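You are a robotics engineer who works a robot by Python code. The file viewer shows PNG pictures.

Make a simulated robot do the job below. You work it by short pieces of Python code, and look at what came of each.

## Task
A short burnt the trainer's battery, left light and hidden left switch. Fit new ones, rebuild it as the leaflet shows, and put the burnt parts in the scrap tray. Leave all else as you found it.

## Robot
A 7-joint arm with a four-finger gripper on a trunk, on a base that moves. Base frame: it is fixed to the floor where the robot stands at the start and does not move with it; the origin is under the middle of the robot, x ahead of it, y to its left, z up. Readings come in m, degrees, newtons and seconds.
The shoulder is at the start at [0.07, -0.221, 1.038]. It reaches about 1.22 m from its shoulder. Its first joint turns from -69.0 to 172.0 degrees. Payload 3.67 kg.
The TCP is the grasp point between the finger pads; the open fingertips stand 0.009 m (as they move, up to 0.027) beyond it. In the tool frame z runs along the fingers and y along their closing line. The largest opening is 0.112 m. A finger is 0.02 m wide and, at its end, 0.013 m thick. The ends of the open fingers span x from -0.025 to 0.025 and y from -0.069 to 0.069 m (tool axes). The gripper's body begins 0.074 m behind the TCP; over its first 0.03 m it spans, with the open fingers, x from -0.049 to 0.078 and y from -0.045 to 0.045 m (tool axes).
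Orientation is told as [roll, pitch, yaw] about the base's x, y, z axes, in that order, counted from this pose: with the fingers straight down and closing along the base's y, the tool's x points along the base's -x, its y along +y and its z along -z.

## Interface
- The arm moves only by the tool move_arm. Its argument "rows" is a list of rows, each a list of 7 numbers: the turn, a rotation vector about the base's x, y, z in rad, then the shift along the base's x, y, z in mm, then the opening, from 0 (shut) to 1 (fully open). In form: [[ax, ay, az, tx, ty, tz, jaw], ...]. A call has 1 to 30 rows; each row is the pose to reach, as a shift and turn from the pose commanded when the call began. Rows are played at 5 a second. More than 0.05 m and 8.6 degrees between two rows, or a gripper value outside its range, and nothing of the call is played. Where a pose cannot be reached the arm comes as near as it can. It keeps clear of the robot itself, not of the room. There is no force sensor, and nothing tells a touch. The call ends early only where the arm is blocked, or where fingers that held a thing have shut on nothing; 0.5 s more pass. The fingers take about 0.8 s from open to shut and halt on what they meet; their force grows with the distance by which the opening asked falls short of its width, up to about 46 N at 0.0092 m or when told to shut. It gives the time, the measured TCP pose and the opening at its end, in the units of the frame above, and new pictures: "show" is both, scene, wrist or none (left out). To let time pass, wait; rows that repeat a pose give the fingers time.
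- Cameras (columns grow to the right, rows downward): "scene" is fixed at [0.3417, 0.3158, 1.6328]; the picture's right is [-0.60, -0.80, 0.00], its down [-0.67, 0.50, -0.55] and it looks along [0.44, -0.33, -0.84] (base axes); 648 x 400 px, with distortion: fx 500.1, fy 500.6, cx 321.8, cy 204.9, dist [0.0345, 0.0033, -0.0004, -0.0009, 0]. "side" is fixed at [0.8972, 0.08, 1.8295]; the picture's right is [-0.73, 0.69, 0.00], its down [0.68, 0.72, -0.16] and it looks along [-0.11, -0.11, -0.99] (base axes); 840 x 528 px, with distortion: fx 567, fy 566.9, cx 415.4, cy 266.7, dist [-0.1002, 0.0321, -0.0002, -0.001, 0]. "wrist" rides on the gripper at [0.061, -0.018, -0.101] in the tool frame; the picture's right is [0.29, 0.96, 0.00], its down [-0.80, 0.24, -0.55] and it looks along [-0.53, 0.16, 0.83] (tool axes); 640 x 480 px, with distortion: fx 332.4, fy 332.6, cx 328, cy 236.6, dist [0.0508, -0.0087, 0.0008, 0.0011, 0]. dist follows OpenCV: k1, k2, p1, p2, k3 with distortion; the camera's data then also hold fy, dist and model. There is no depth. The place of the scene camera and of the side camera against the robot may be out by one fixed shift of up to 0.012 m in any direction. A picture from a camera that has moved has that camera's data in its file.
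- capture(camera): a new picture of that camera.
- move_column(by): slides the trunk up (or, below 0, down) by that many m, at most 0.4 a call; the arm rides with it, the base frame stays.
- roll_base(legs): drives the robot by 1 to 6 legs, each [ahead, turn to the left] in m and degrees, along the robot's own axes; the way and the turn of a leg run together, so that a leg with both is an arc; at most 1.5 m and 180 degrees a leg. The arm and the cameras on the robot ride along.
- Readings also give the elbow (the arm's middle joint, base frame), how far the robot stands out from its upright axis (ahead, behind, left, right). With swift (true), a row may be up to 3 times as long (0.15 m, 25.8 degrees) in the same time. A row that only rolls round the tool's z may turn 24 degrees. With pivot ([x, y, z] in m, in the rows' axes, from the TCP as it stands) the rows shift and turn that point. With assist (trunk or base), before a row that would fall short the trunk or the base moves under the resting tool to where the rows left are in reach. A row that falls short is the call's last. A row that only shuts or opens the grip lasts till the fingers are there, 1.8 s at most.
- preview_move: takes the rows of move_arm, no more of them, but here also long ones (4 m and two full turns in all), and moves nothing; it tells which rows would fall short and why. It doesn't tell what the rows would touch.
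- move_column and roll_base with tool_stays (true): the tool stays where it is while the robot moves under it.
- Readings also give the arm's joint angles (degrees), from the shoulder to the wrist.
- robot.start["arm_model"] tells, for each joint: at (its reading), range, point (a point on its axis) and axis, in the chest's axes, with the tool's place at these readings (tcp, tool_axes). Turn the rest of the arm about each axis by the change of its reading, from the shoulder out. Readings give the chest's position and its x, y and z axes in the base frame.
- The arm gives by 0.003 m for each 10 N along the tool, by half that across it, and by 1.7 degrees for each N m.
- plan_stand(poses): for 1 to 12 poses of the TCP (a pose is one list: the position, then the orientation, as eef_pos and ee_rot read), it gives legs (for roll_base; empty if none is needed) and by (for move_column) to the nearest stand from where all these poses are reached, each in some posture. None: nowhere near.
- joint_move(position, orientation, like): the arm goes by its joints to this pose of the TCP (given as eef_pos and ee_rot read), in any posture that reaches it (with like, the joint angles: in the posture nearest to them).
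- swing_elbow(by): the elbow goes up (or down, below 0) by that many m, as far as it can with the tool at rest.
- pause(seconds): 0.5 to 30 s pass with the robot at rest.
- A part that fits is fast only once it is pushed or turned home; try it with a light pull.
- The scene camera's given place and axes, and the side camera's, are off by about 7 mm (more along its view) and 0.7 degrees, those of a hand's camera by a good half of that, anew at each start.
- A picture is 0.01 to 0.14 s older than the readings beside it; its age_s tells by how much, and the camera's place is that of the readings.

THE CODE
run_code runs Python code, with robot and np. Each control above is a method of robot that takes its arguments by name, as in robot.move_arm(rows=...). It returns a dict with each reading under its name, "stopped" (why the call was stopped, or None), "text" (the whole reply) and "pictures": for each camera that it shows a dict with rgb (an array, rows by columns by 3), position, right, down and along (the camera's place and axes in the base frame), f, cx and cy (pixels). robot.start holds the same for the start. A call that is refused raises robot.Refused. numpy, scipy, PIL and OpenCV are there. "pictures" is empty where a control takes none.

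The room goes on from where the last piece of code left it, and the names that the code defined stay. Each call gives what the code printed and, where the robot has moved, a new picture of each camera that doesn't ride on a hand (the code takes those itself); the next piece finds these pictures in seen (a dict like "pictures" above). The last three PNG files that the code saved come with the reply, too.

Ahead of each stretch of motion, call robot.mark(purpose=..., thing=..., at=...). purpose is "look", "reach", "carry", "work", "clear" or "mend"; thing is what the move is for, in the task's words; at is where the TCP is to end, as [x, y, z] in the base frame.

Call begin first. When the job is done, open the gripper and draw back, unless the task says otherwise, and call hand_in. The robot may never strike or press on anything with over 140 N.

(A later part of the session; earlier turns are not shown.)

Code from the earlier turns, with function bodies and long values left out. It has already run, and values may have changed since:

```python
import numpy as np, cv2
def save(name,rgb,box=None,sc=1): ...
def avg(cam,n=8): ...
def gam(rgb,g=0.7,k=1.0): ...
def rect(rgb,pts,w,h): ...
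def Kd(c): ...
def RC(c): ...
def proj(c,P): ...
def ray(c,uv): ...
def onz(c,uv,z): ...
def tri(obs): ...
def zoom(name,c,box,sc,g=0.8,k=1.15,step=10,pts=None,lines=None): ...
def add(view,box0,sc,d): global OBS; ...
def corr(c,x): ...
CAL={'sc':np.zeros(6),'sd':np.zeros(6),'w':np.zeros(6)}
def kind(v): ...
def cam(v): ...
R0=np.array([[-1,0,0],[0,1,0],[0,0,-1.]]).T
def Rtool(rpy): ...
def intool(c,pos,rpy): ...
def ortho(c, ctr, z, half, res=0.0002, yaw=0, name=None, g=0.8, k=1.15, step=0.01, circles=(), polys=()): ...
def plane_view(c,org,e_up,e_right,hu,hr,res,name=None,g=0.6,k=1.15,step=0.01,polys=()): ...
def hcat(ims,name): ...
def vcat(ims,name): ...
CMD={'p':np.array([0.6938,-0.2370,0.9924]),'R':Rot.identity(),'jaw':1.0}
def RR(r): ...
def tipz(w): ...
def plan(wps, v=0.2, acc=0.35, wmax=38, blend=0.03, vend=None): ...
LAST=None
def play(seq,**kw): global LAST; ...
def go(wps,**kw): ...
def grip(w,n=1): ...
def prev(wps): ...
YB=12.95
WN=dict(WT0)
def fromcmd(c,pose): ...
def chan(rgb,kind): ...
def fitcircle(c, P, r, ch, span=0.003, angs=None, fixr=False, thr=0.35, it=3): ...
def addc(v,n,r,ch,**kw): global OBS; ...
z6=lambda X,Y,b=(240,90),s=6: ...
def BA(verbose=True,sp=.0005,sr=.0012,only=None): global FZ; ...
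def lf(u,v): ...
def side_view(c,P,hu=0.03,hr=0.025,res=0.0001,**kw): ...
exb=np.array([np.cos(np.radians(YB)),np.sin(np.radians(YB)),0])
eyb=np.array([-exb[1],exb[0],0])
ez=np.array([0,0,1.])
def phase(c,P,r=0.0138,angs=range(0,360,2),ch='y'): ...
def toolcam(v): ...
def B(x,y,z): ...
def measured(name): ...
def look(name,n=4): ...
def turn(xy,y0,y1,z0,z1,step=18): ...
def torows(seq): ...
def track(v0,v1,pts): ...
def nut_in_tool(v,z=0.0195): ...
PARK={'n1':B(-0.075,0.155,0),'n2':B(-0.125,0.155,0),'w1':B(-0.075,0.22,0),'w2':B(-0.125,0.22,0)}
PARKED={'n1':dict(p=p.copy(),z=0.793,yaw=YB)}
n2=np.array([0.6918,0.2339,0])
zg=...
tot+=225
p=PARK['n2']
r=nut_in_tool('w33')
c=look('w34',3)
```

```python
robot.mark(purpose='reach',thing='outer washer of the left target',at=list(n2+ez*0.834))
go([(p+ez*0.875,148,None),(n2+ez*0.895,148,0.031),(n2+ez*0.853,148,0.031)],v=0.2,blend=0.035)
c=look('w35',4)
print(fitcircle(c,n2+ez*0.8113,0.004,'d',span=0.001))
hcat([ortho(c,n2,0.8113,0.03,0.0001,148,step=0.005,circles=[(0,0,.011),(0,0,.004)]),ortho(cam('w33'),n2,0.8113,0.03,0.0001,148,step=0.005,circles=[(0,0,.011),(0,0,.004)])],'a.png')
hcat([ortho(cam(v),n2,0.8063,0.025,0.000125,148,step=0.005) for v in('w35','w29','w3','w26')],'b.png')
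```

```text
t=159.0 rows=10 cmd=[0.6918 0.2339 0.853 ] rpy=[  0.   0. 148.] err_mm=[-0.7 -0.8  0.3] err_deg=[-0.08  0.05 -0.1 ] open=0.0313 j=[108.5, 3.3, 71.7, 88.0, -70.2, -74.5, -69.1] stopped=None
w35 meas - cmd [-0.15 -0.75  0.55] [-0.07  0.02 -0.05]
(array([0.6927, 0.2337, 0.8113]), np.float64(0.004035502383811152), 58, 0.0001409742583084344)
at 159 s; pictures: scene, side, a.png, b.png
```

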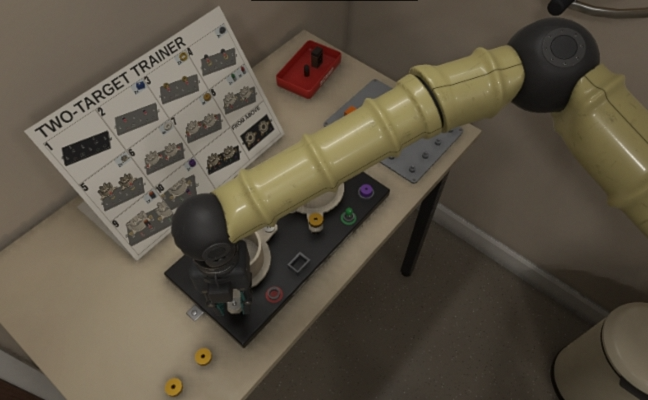

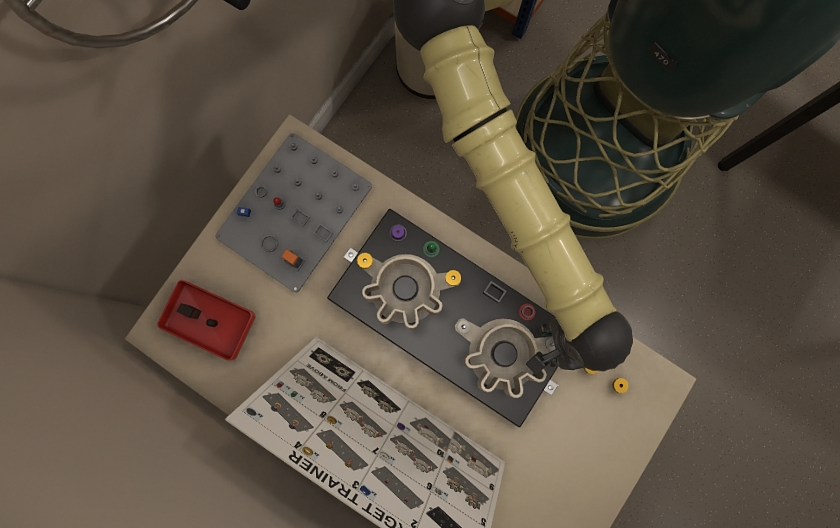

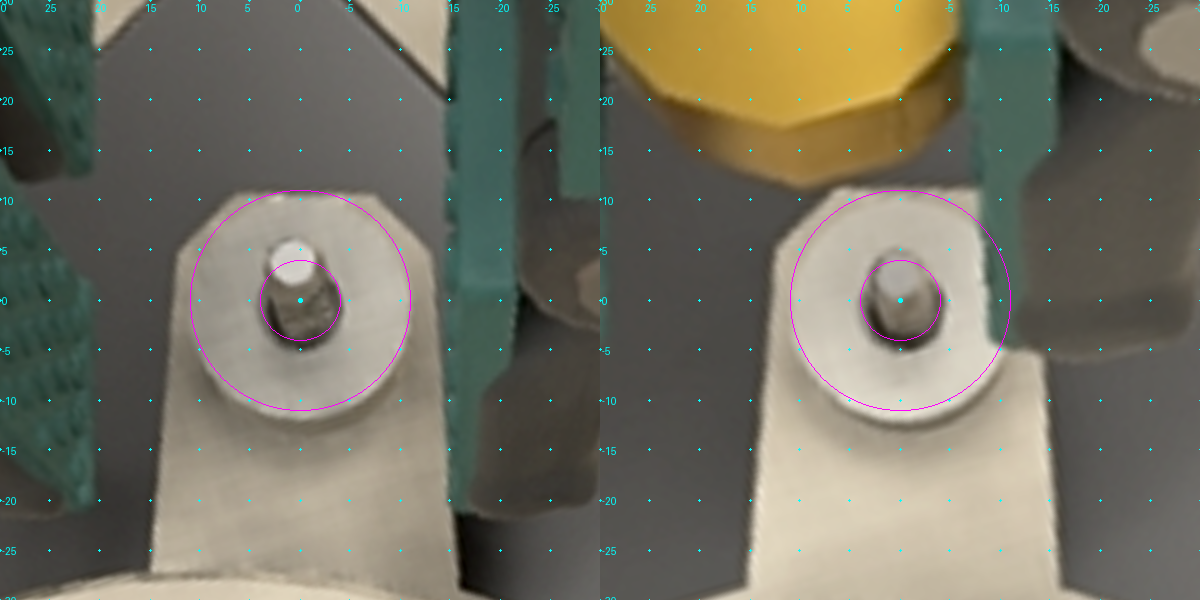

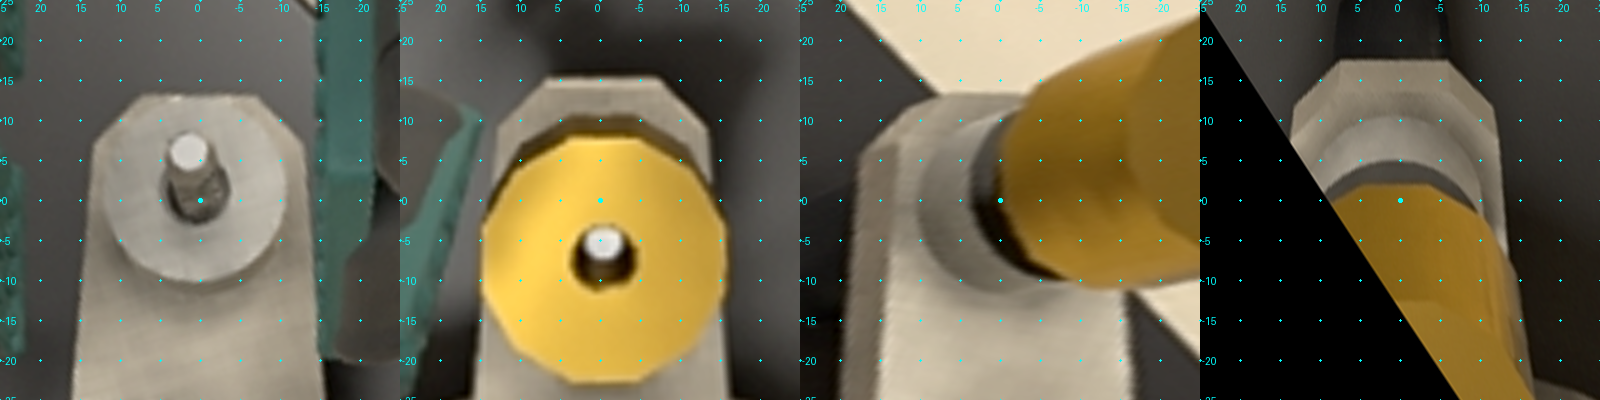

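```python
s2=np.array([0.6922,0.2339,0])
go([(s2+ez*0.8335,148,None)],v=0.06,acc=0.15)
grip(0.015)
c=look('w36',3)
def toolview(v):
    q=toolcam(v)
    for k in('position','right','down','along'): q[k]=R0@np.array(q[k])
    return q
def washer_in_tool(v,z=0.023):
    P,r,k,e=fitcircle(toolview(v),(0,0,-z),0.004,'d',span=0.0015); return np.round(P[:2]*1000,2),round(r*1000,2),k
print(washer_in_tool('w36'))
p=PARK['w2']
robot.mark(purpose='carry',thing='outer washer of the left target',at=list(p+ez*0.787))
play([(s2+ez*z,CMD['R'],CMD['jaw']) for z in (0.836,0.841,0.848,0.858,0.864)])
c2=look('w37',3); print(washer_in_tool('w37'))
hcat([zoom(None,q,(270,120,390,250),6) for q in (c,c2)],'a.png')
```

```text
t=160.1 rows=4 cmd=[0.6922 0.2339 0.8335] rpy=[  0.   0. 148.] err_mm=[-0.1 -0.5  0.2] err_deg=[-0.08  0.05 -0.2 ] open=0.0317 j=[107.2, 3.1, 71.1, 87.9, -71.4, -73.6, -68.7] stopped=None
t=160.7 rows=1 cmd=[0.6922 0.2339 0.8335] rpy=[  0.   0. 148.] err_mm=[-0.1 -0.6  1.3] err_deg=[-0.14 -0.03 -0.2 ] open=0.0196 j=[107.2, 3.1, 71.1, 87.9, -71.4, -73.7, -68.8] stopped=None
w36 meas - cmd [ 0.22 -0.53  1.44] [-0.07 -0.   -0.11]
(array([-0.53, -0.67]), np.float64(3.92), 66)
t=162.0 rows=5 cmd=[0.6922 0.2339 0.864 ] rpy=[  0.   0. 148.] err_mm=[ 1.2 -1.1  0.6] err_deg=[-0.14 -0.03 -0.2 ] open=0.0196 j=[108.5, 3.5, 72.6, 87.7, -70.3, -75.5, -69.1] stopped=None
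w37 meas - cmd [ 1.51 -0.89 -0.14] [-0.1  -0.04 -0.12]
(array([ 0.29, -0.41]), np.float64(3.78), 67)
at 162 s; pictures: scene, side, a.png
```

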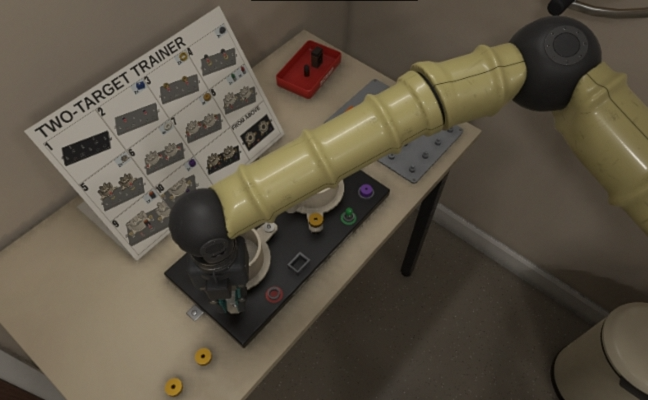

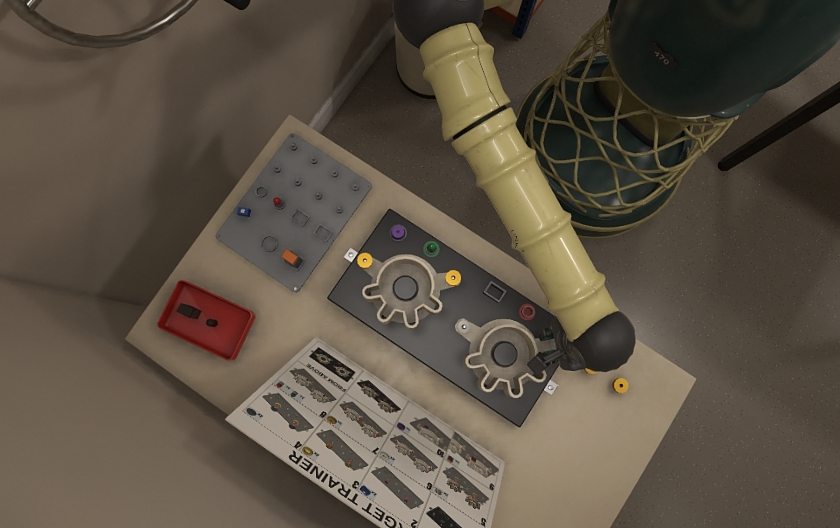

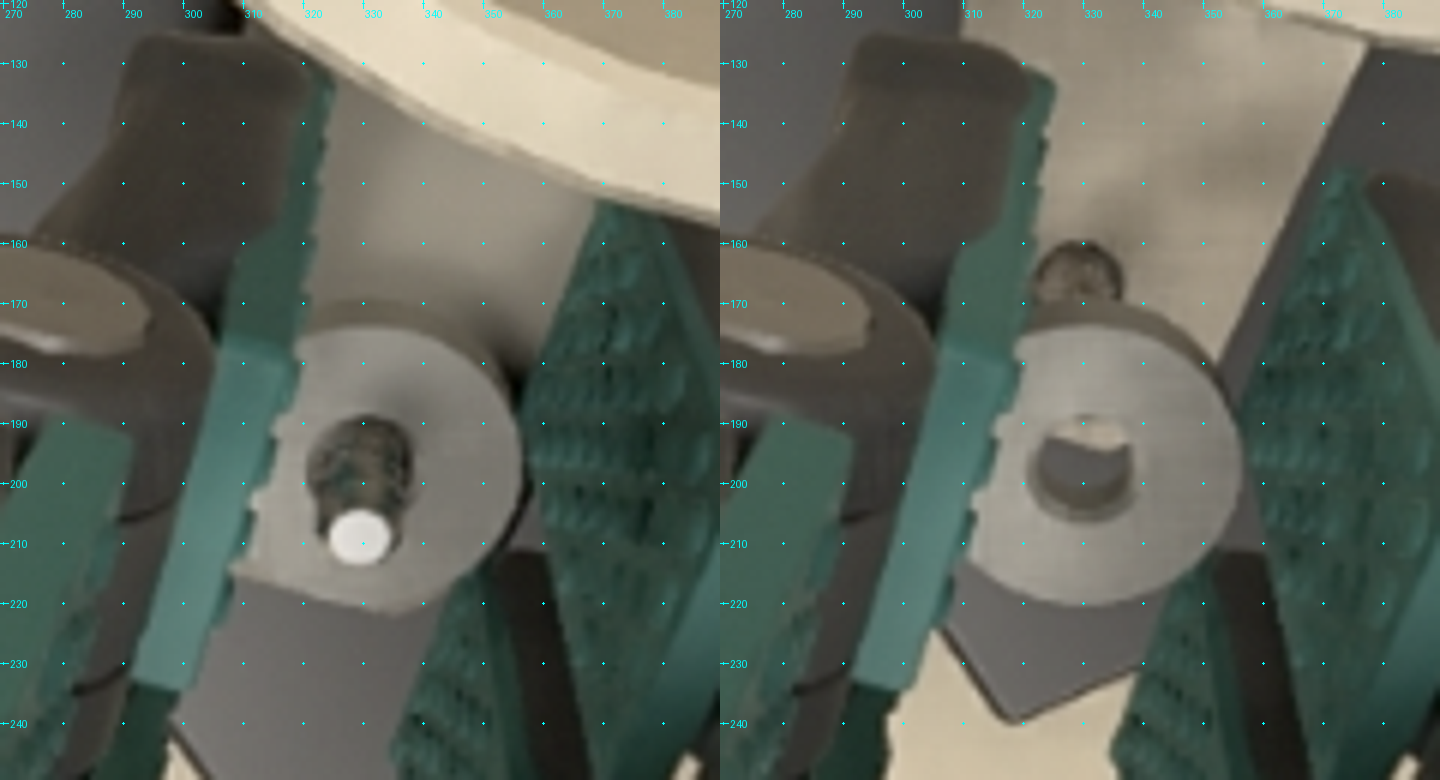

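```python
go([(p+ez*0.866,148,None),(p+ez*0.80,148,None)],v=0.2,acc=0.3,blend=0.035)
go([(p+ez*0.7872,148,None)],v=0.05,acc=0.12)
robot.mark(purpose='clear',thing='outer washer of the left target',at=list(p+ez*0.84))
grip(0.031)
c=look('w38',3); print(washer_in_tool('w38'))
PARKED['w2']=dict(p=p.copy(),z=0.7875,yaw=148)
go([(p+ez*0.83,148,None)],v=0.2)
s1=np.array([0.7864,0.1011,0])
robot.mark(purpose='reach',thing='inner washer of the left target',at=list(s1+ez*0.834))
go([(p+ez*0.91-0.03*eyb,145,None),(s1+ez*0.915,103,None),(s1+ez*0.853,103,None)],v=0.2,blend=0.028)
c2=look('w39',4)
print(fitcircle(c2,s1+ez*0.8113,0.004,'d',span=0.001))
hcat([zoom(None,c,(270,120,390,250),4.6),ortho(c2,s1,0.8113,0.03,0.0001,103,step=0.005,circles=[(0,0,.011),(0,0,.004)])],'a.png')
```

```text
t=164.2 rows=9 cmd=[0.6002 0.3404 0.8   ] rpy=[  0.   0. 148.] err_mm=[-0.1 -0.7 -1.2] err_deg=[-0.14 -0.03 -0.1 ] open=0.0196 j=[106.2, -7.8, 71.4, 87.7, -72.1, -70.8, -58.2] stopped=None
t=165.2 rows=4 cmd=[0.6002 0.3404 0.7872] rpy=[  0.   0. 148.] err_mm=[0.4 0.4 0.7] err_deg=[-0.08  0.05 -0.1 ] open=0.0196 j=[105.7, -8.2, 70.6, 87.6, -72.5, -69.9, -58.1] stopped=None
t=165.8 rows=1 cmd=[0.6002 0.3404 0.7872] rpy=[  0.   0. 148.] err_mm=[0.9 0.1 0.6] err_deg=[-0.08  0.05 -0.2 ] open=0.0309 j=[105.7, -8.1, 70.6, 87.6, -72.4, -69.9, -58.1] stopped=None
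w38 meas - cmd [ 0.75 -0.08  0.34] [-0.04  0.08 -0.11]
(array([ 0.1 , -0.46]), np.float64(4.06), 71)
t=167.1 rows=4 cmd=[0.6002 0.3404 0.83  ] rpy=[  0.   0. 148.] err_mm=[ 0.9 -1.4  0.2] err_deg=[-0.08  0.05 -0.2 ] open=0.0309 j=[107.9, -7.4, 73.0, 87.6, -70.5, -72.5, -58.7] stopped=None
t=170.1 rows=14 cmd=[0.7864 0.1011 0.853 ] rpy=[  0.   0. 103.] err_mm=[ 0.4 -0.1  0.3] err_deg=[ 0.1   0.02 -0.  ] open=0.0309 j=[110.6, 12.6, 64.9, 85.2, -67.3, -72.6, -38.3] stopped=None
w39 meas - cmd [-0.15 -0.7  -0.28] [ 0.05 -0.   -0.01]
(array([0.7865, 0.1003, 0.8113]), np.float64(0.004284229772690304), 59, 6.015137187038652e-05)
at 170 s; pictures: scene, side, a.png
```

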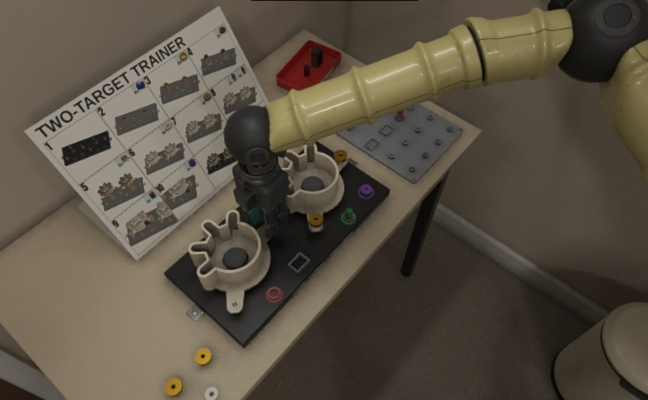

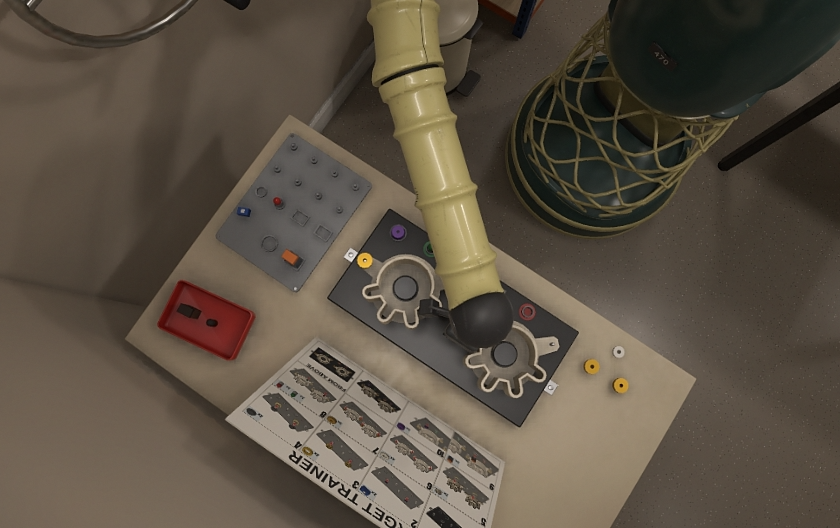

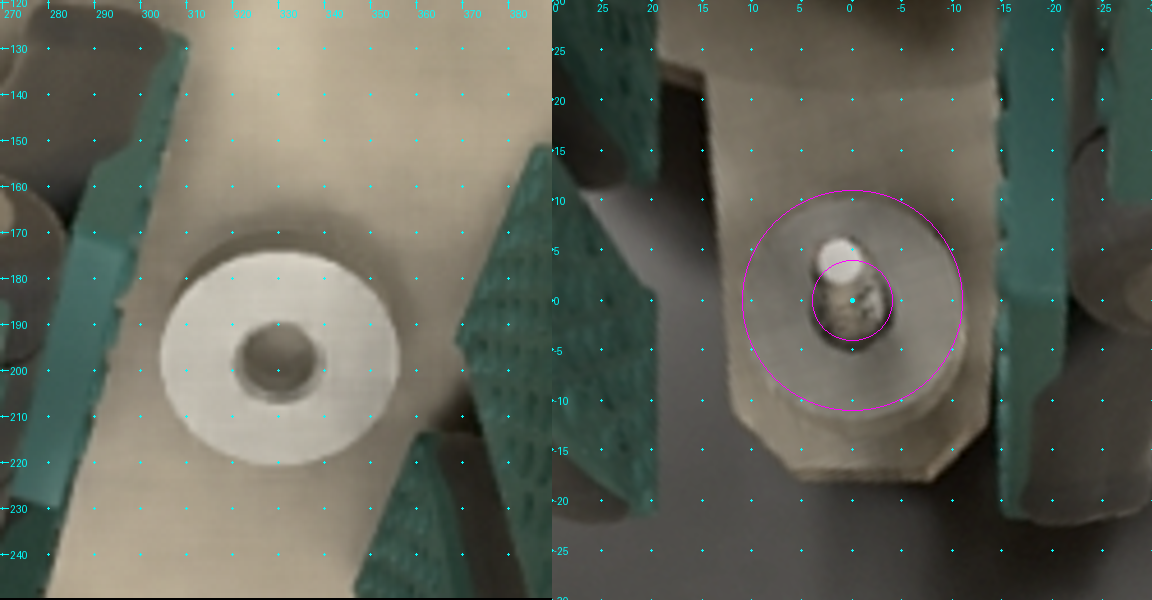

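```python
go([(s1+ez*0.8342,103,None)],v=0.06,acc=0.15)
grip(0.015)
c=look('w40',3); print(washer_in_tool('w40'))
assert 0.018<LAST['opening']<0.022
p=PARK['w1']
robot.mark(purpose='carry',thing='inner washer of the left target',at=list(p+ez*0.787))
play([(s1+ez*z,CMD['R'],CMD['jaw']) for z in (0.837,0.842,0.85,0.864,0.882,0.896,0.902)])
c2=look('w41',4); print(washer_in_tool('w41'))
assert 0.018<LAST['opening']<0.022
go([(p+ez*0.905-0.03*eyb,103,None),(p+ez*0.83,103,None),(p+ez*0.80,103,None)],v=0.22,acc=0.3,blend=0.04)
go([(p+ez*0.7872,103,None)],v=0.05,acc=0.12)
robot.mark(purpose='clear',thing='inner washer of the left target',at=list(p+ez*0.84))
grip(0.031)
c3=look('w42',3); print(washer_in_tool('w42'))
PARKED['w1']=dict(p=p.copy(),z=0.7875,yaw=103)
hcat([zoom(None,q,(270,110,390,250),4) for q in (c,c2,c3)],'a.png')
zoom('b.png',c2,(0,0,640,480),2.2,step=20)
```

```text
t=171.3 rows=4 cmd=[0.7864 0.1011 0.8342] rpy=[  0.   0. 103.] err_mm=[-1.   0.5  0.4] err_deg=[ 0.12 -0.07  0.1 ] open=0.0309 j=[109.3, 12.5, 64.6, 85.4, -68.5, -71.7, -37.8] stopped=None
t=171.8 rows=1 cmd=[0.7864 0.1011 0.8342] rpy=[  0.   0. 103.] err_mm=[0.5 0.7 0.6] err_deg=[ 0.12 -0.07  0.1 ] open=0.0193 j=[109.3, 12.5, 64.6, 85.4, -68.5, -71.7, -37.9] stopped=None
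w40 meas - cmd [0.6  0.29 1.18] [ 0.1  -0.07  0.02]
(array([-1.11, -0.78]), np.float64(3.87), 58)
t=173.6 rows=7 cmd=[0.7864 0.1011 0.902 ] rpy=[  0.   0. 103.] err_mm=[1.  0.  0.6] err_deg=[ 0.12 -0.07  0.1 ] open=0.0193 j=[113.1, 12.9, 66.7, 84.5, -65.2, -75.8, -39.2] stopped=None
w41 meas - cmd [0.86 0.09 0.61] [ 0.05 -0.04  0.02]
(array([-0.73, -0.41]), np.float64(4.33), 59)
t=176.8 rows=14 cmd=[0.586  0.4018 0.8   ] rpy=[  0.   0. 103.] err_mm=[-0.3  0.5  0.6] err_deg=[ 0.12 -0.07  0.1 ] open=0.0193 j=[109.5, -15.7, 68.3, 81.0, -65.5, -67.8, -14.8] stopped=None
t=177.8 rows=4 cmd=[0.586  0.4018 0.7872] rpy=[  0.   0. 103.] err_mm=[ 0.4 -0.7 -0.2] err_deg=[ 0.1   0.02 -0.  ] open=0.0193 j=[108.9, -16.1, 67.4, 80.8, -65.8, -67.0, -14.7] stopped=None
t=178.4 rows=1 cmd=[0.586  0.4018 0.7872] rpy=[  0.   0. 103.] err_mm=[ 0.4 -0.7 -0.3] err_deg=[ 0.12 -0.07  0.1 ] open=0.0305 j=[108.9, -16.1, 67.4, 80.8, -65.8, -67.0, -14.8] stopped=None
w42 meas - cmd [ 0.51 -0.28 -0.08] [ 0.05 -0.02  0.04]
(array([-0.55, -0.21]), np.float64(4.18), 66)
at 178 s; pictures: scene, side, a.png, b.png
```

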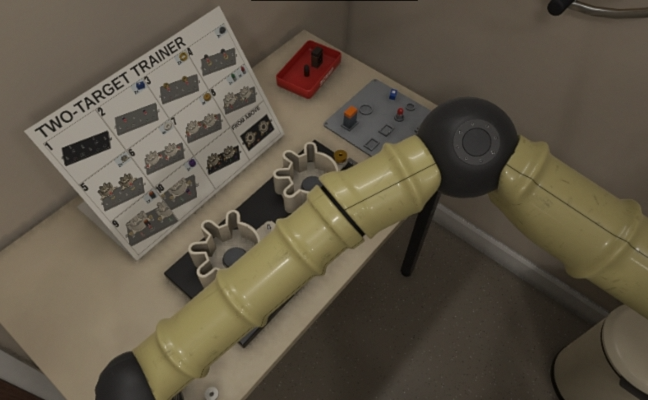

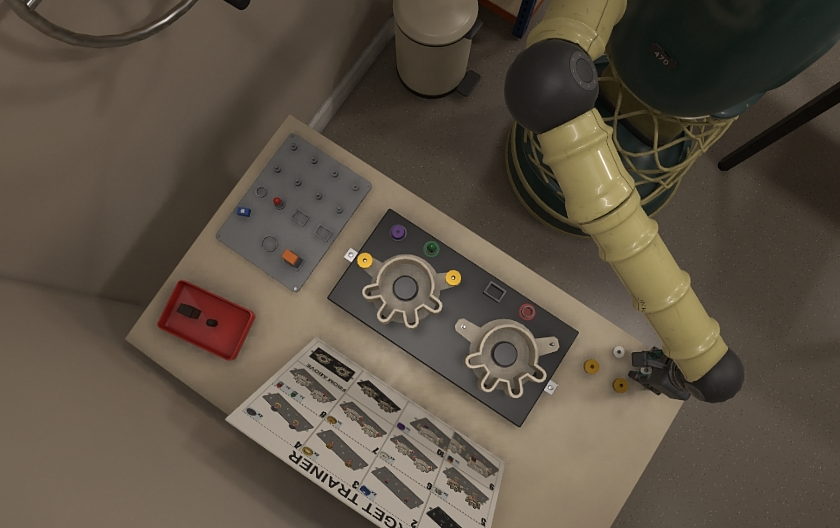

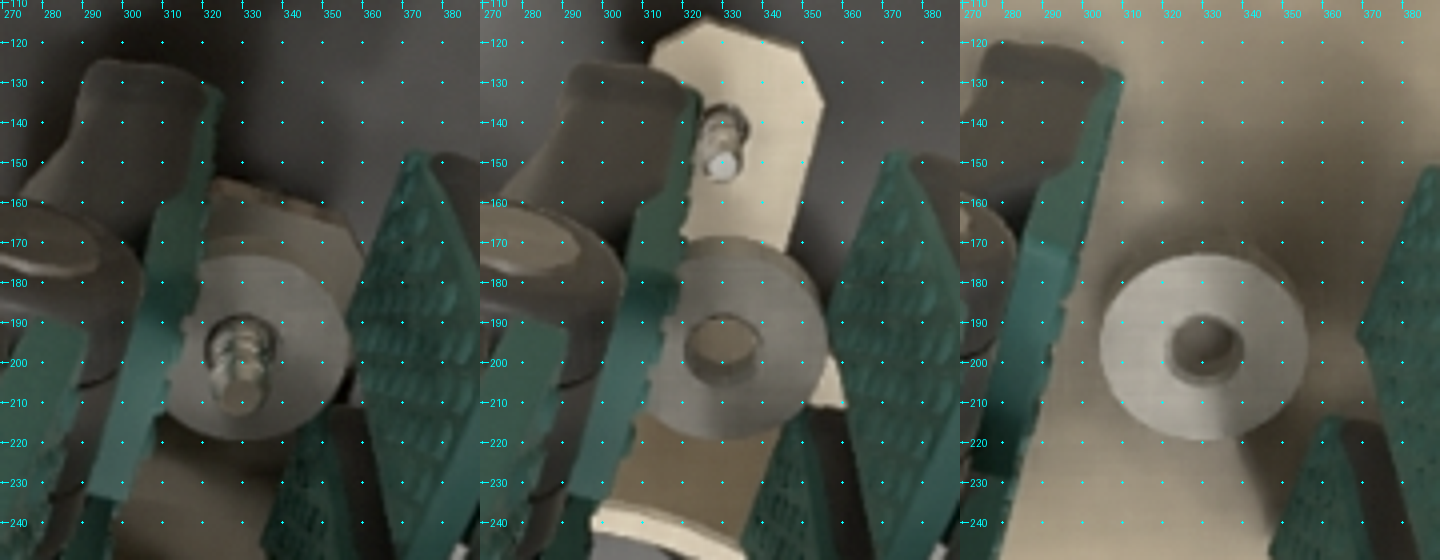

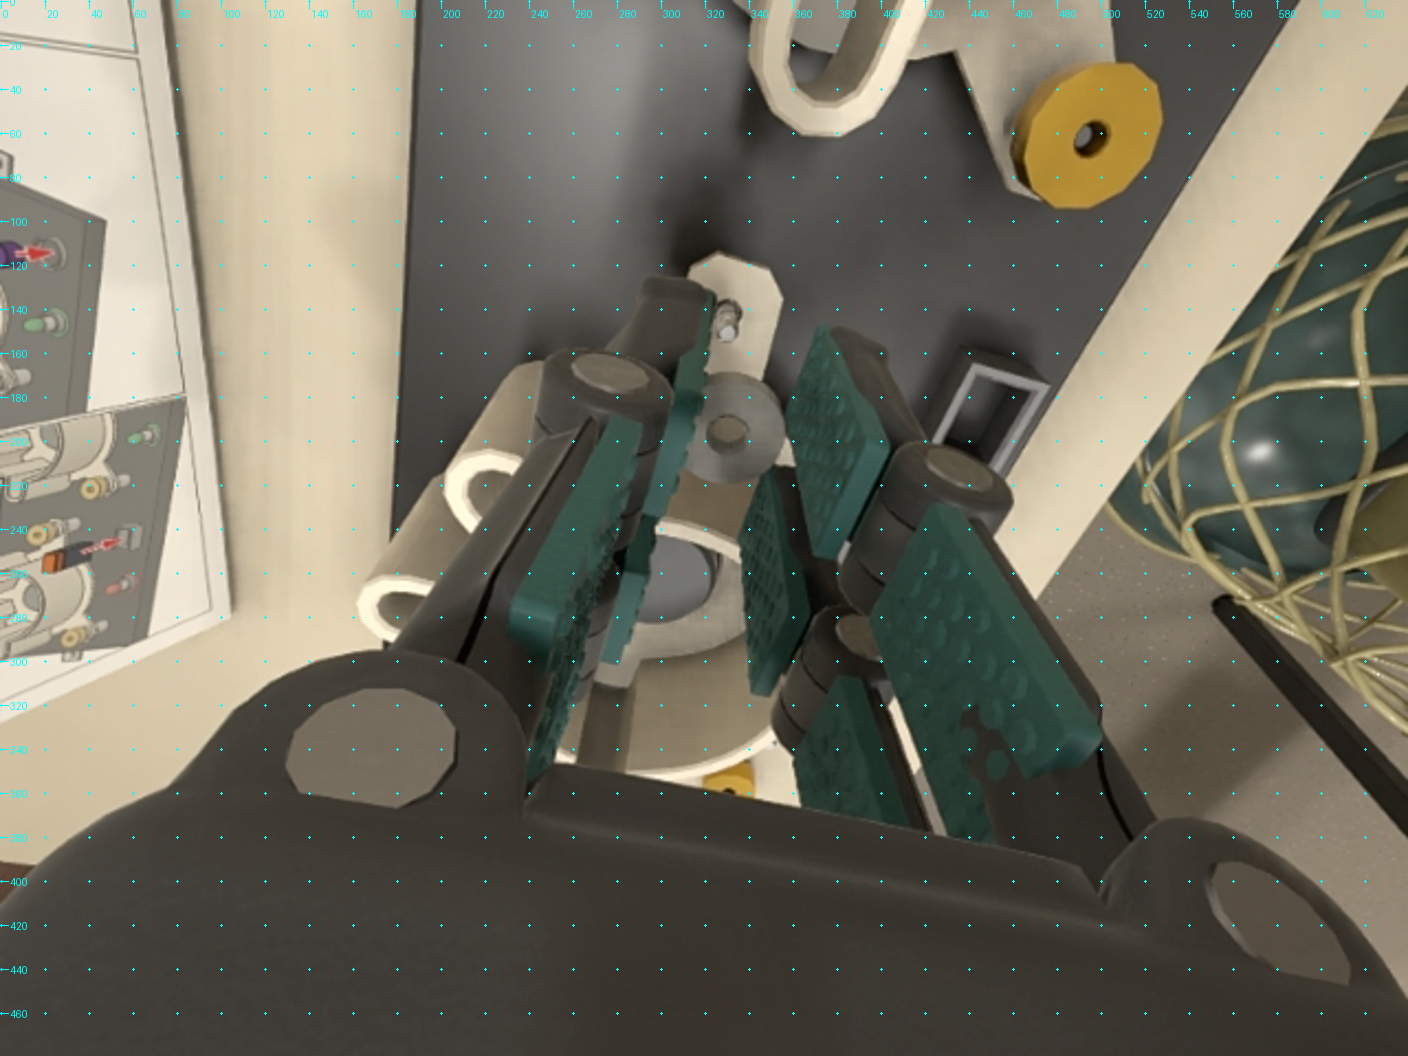

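```python
def visible(Pt,w):
    c0=corr(WN,CAL['w']); uv=proj(c0,Pt)[0]
    if not(5<uv[0]<635 and 5<uv[1]<345): return False,uv
    Q=c0['position']+np.linspace(0,1,300)[:,None]*(Pt-c0['position']); ax=abs(Q[:,0]); ay=abs(Q[:,1]); z=Q[:,2]
    inx=(ax<.026)&(ax>.004)
    d=inx&(ay>w/2)&(ay<w/2+.013)&(z>-.02)&(z<.028); k=inx&(np.hypot(ay-w/2-.014,z+.019)<.0075)
    yl=w/2+.014+(.0285-w/2-.014)*(-.019-z)/.056; l=inx&(z<-.019)&(z>-.075)&(abs(ay-yl)<.007)
    return not(d|k|l).any(),uv
for a in range(150,265,15):
    for yaw in (a+YB-90,a+YB-270):
        g=B(0.0444*np.cos(np.radians(a)),0.0444*np.sin(np.radians(a)),0.856); Rt=Rtool([0,0,yaw])
        print(a,round(yaw),[(lambda r:(r[0],tuple(int(x) for x in r[1])))(visible(Rt.T@(s+ez*0.8065-g),0.011)) for s in(s1,s2)])
```

```text
150 73 [(False, (131, -124)), (False, (389, 231))]
150 -107 [(False, (426, 314)), (True, (255, 99))]
165 88 [(False, (203, -133)), (False, (360, 257))]
165 -92 [(False, (390, 317)), (True, (286, 52))]
180 103 [(False, (277, -115)), (False, (328, 275))]
180 -77 [(False, (356, 312)), (True, (333, 10))]
195 118 [(False, (343, -73)), (False, (293, 285))]
195 -62 [(True, (324, 302)), (False, (394, -17))]
210 133 [(False, (391, -17)), (False, (256, 288))]
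210 -47 [(False, (294, 285)), (False, (460, -27))]
225 148 [(True, (420, 43)), (False, (218, 283))]
225 -32 [(False, (270, 261)), (False, (521, -15))]
240 163 [(True, (430, 101)), (False, (179, 271))]
240 -17 [(False, (251, 230)), (True, (570, 15))]
255 178 [(True, (426, 153)), (True, (140, 251))]
255 -2 [(False, (241, 192)), (True, (601, 59))]
at 178 s; pictures: none, as the robot has not moved
```

```python
pawL=(s1+0.088*eyb+s2-0.088*(-exb+eyb)/2**.5)/2; print(pawL)
gp=B(0.0444*np.cos(np.radians(255)),0.0444*np.sin(np.radians(255)),0); YP=178
robot.mark(purpose='reach',thing='left target',at=list(gp+ez*0.853))
go([(p+ez*0.83,103,None),(p+ez*0.905-0.035*eyb,112,0.029),(gp+ez*0.905,YP,0.028)],v=0.2,blend=0.028)
c=look('w43',5)
zoom('b.png',c,(0,0,640,480),2.2,step=20)
ortho(c,pawL,0.856,(0.08,0.09),0.00015,YB,'a.png',circles=[(0,0,.05),(0,0,.046)])
```

```text
[0.7667 0.187  0.    ]
t=181.9 rows=15 cmd=[0.7651 0.1427 0.905 ] rpy=[  0.   0. 178.] err_mm=[ 1.3 -2.  -0.5] err_deg=[0.21 0.19 0.3 ] open=0.0276 j=[107.3, 11.8, 76.2, 84.5, -71.8, -82.0, -108.9] stopped=None
w43 meas - cmd [ 1.2  -1.28 -0.18] [0.11 0.16 0.27]
at 182 s; pictures: scene, side, b.png, a.png
```

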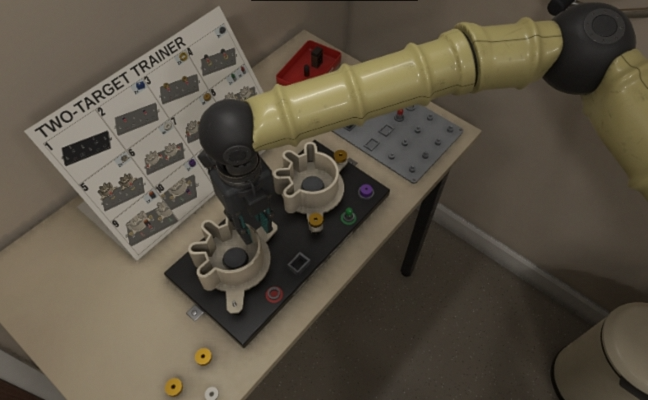

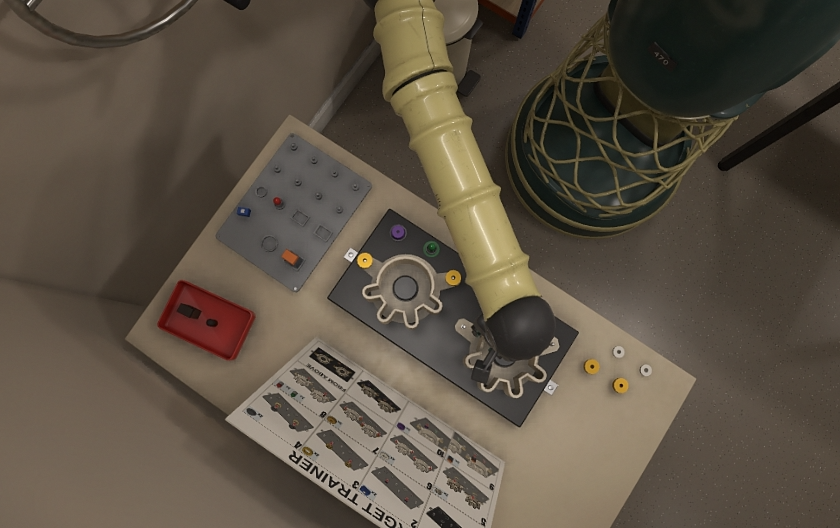

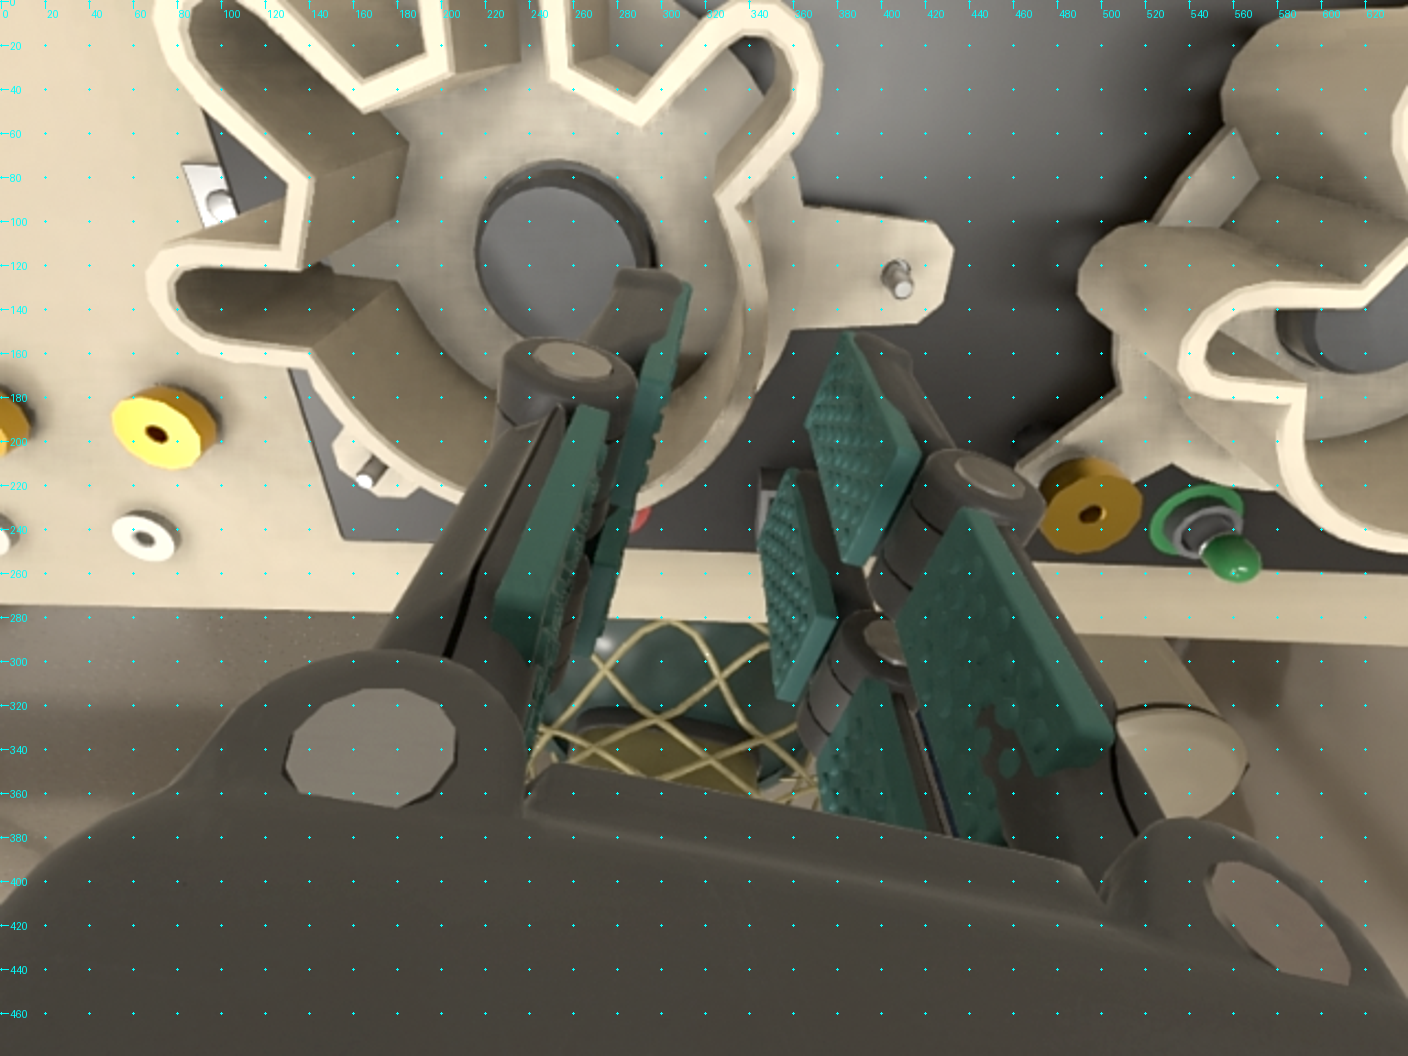

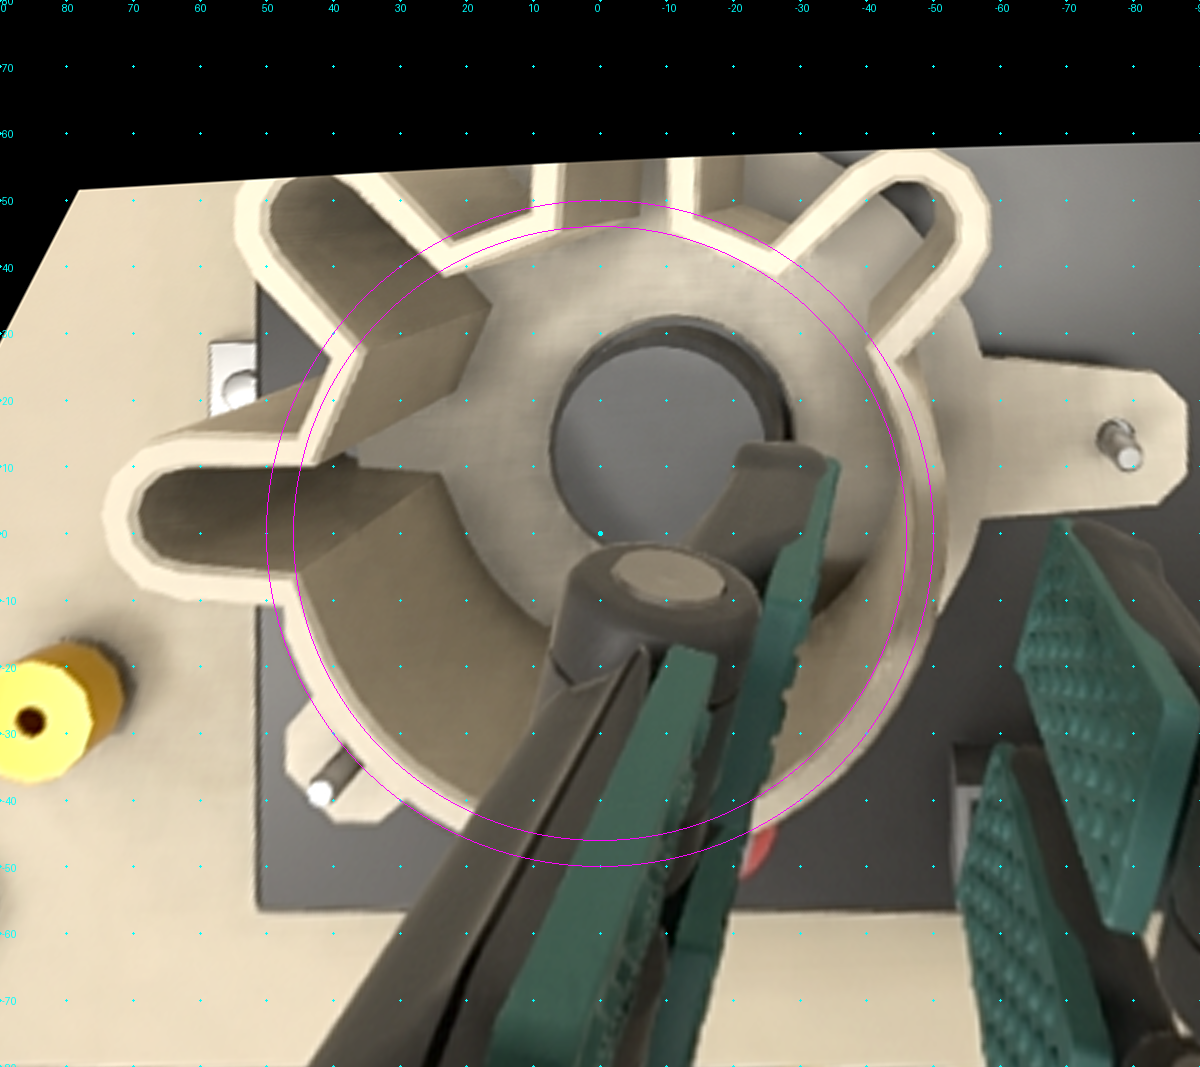

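```python
go([(gp+ez*0.853,YP,None)],v=0.1,acc=0.2)
c=look('w44',4)
zoom('b.png',c,(0,0,640,480),2.2,step=20)
ortho(c,pawL,0.855,(0.08,0.09),0.00015,YB,'a.png',circles=[(0,0,.05),(0,0,.046)])
```

```text
t=183.3 rows=6 cmd=[0.7651 0.1427 0.853 ] rpy=[  0.   0. 178.] err_mm=[-0.8  0.3  0. ] err_deg=[0.11 0.2  0.3 ] open=0.0276 j=[104.4, 11.6, 74.4, 85.2, -74.4, -79.0, -108.0] stopped=None
w44 meas - cmd [0.11 0.01 0.57] [0.04 0.14 0.26]
at 183 s; pictures: scene, side, b.png, a.png
```

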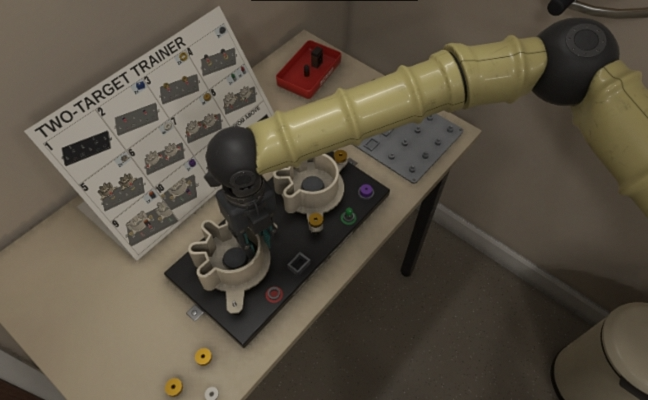

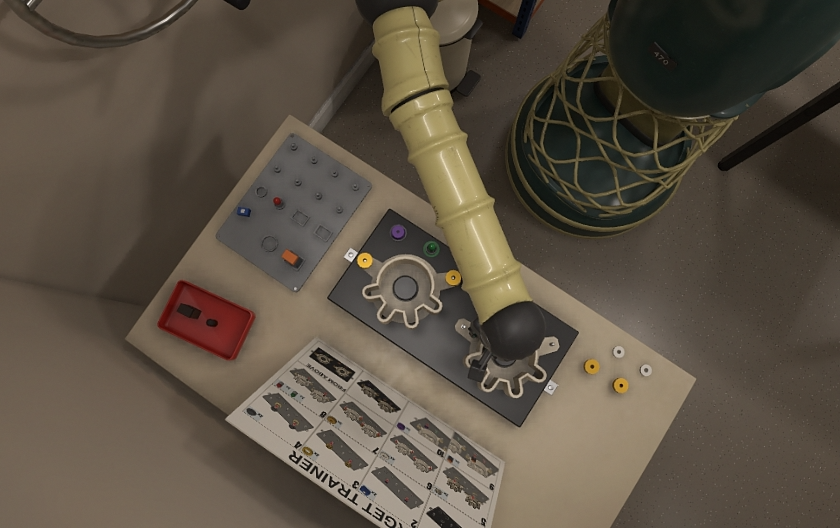

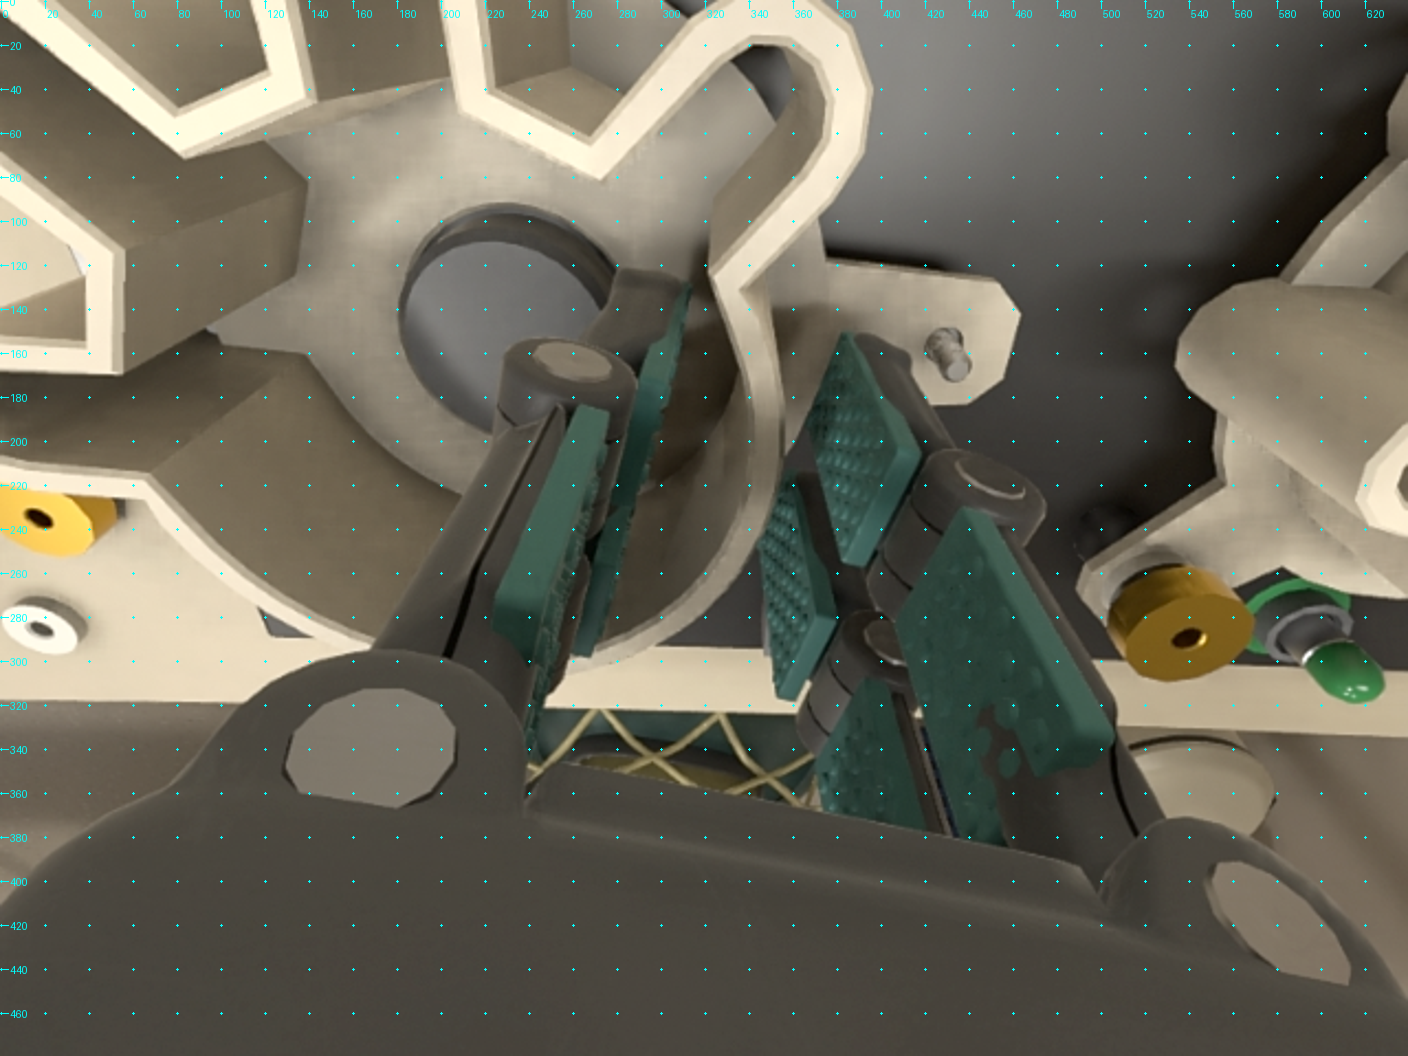

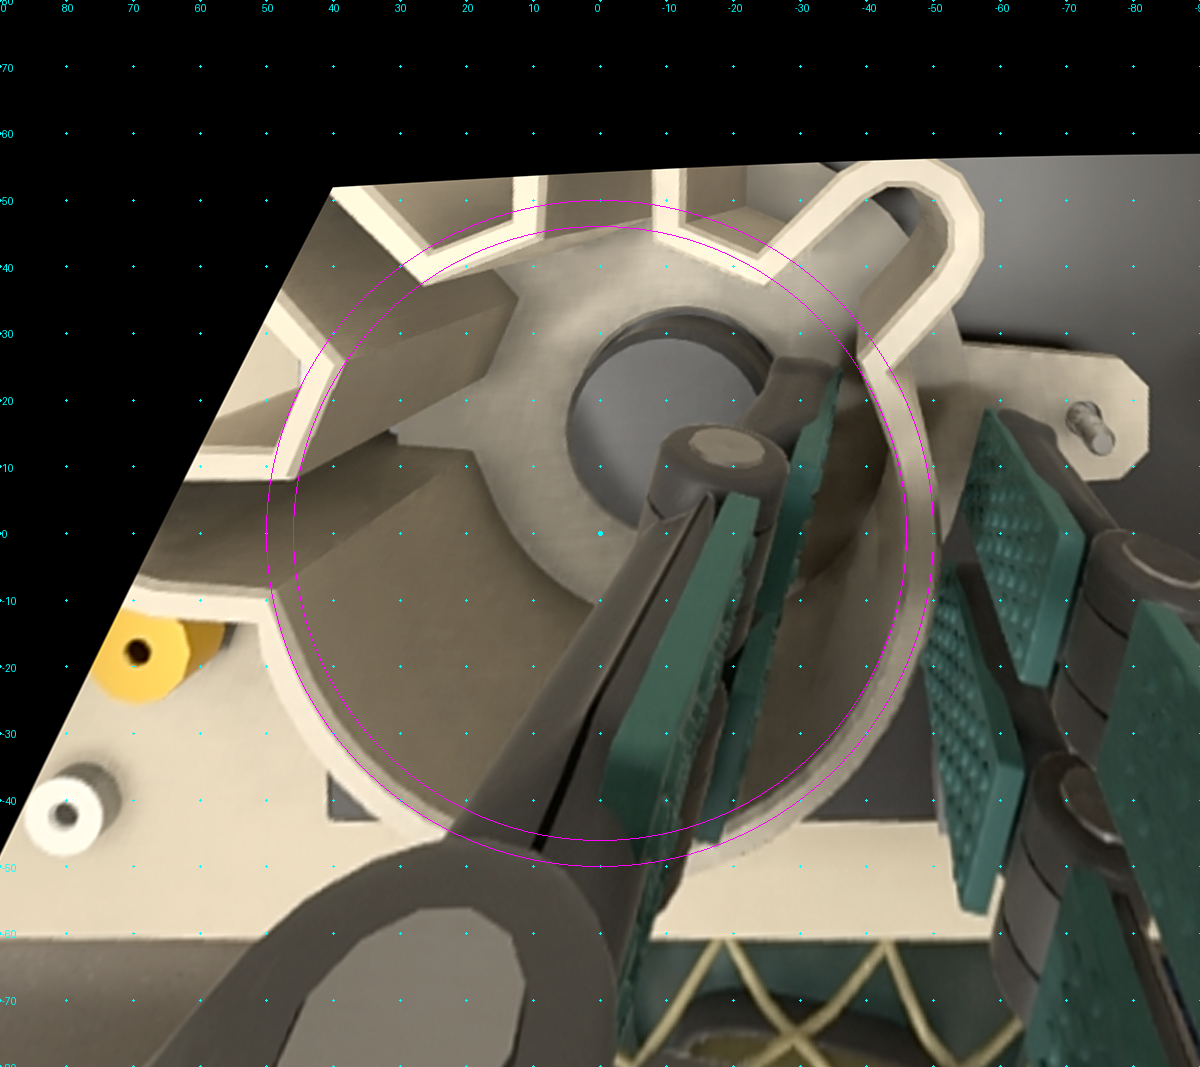

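```python
grip(0.003)
c=look('w45',5)
robot.mark(purpose='carry',thing='left target',at=list(gp+0.06*exb+0.235*eyb+ez*0.81))
play([(gp+ez*(0.853+dz),CMD['R'],CMD['jaw']) for dz in (.0015,.004,.008,.013,.018,.022,.024)])
c2=look('w46',5)
zoom('a.png',c,(0,0,640,400),2.2,step=20); zoom('b.png',c2,(0,0,640,400),2.2,step=20)
```

```text
t=183.9 rows=1 cmd=[0.7651 0.1427 0.853 ] rpy=[  0.   0. 178.] err_mm=[ 0.4  0.  -0.4] err_deg=[0.21 0.19 0.1 ] open=0.0129 j=[104.4, 11.6, 74.4, 85.1, -74.3, -78.9, -107.8] stopped=None
w45 meas - cmd [ 1.02 -0.1  -0.38] [0.12 0.15 0.04]
t=185.8 rows=7 cmd=[0.7651 0.1427 0.877 ] rpy=[  0.   0. 178.] err_mm=[ 1.2 -0.8 -0.9] err_deg=[-0.2   0.11  0.2 ] open=0.0129 j=[106.1, 11.5, 74.8, 84.8, -72.8, -80.1, -108.5] stopped=None
w46 meas - cmd [ 1.04 -0.2  -0.28] [-0.12  0.1   0.2 ]
at 186 s; pictures: scene, side, a.png, b.png
```

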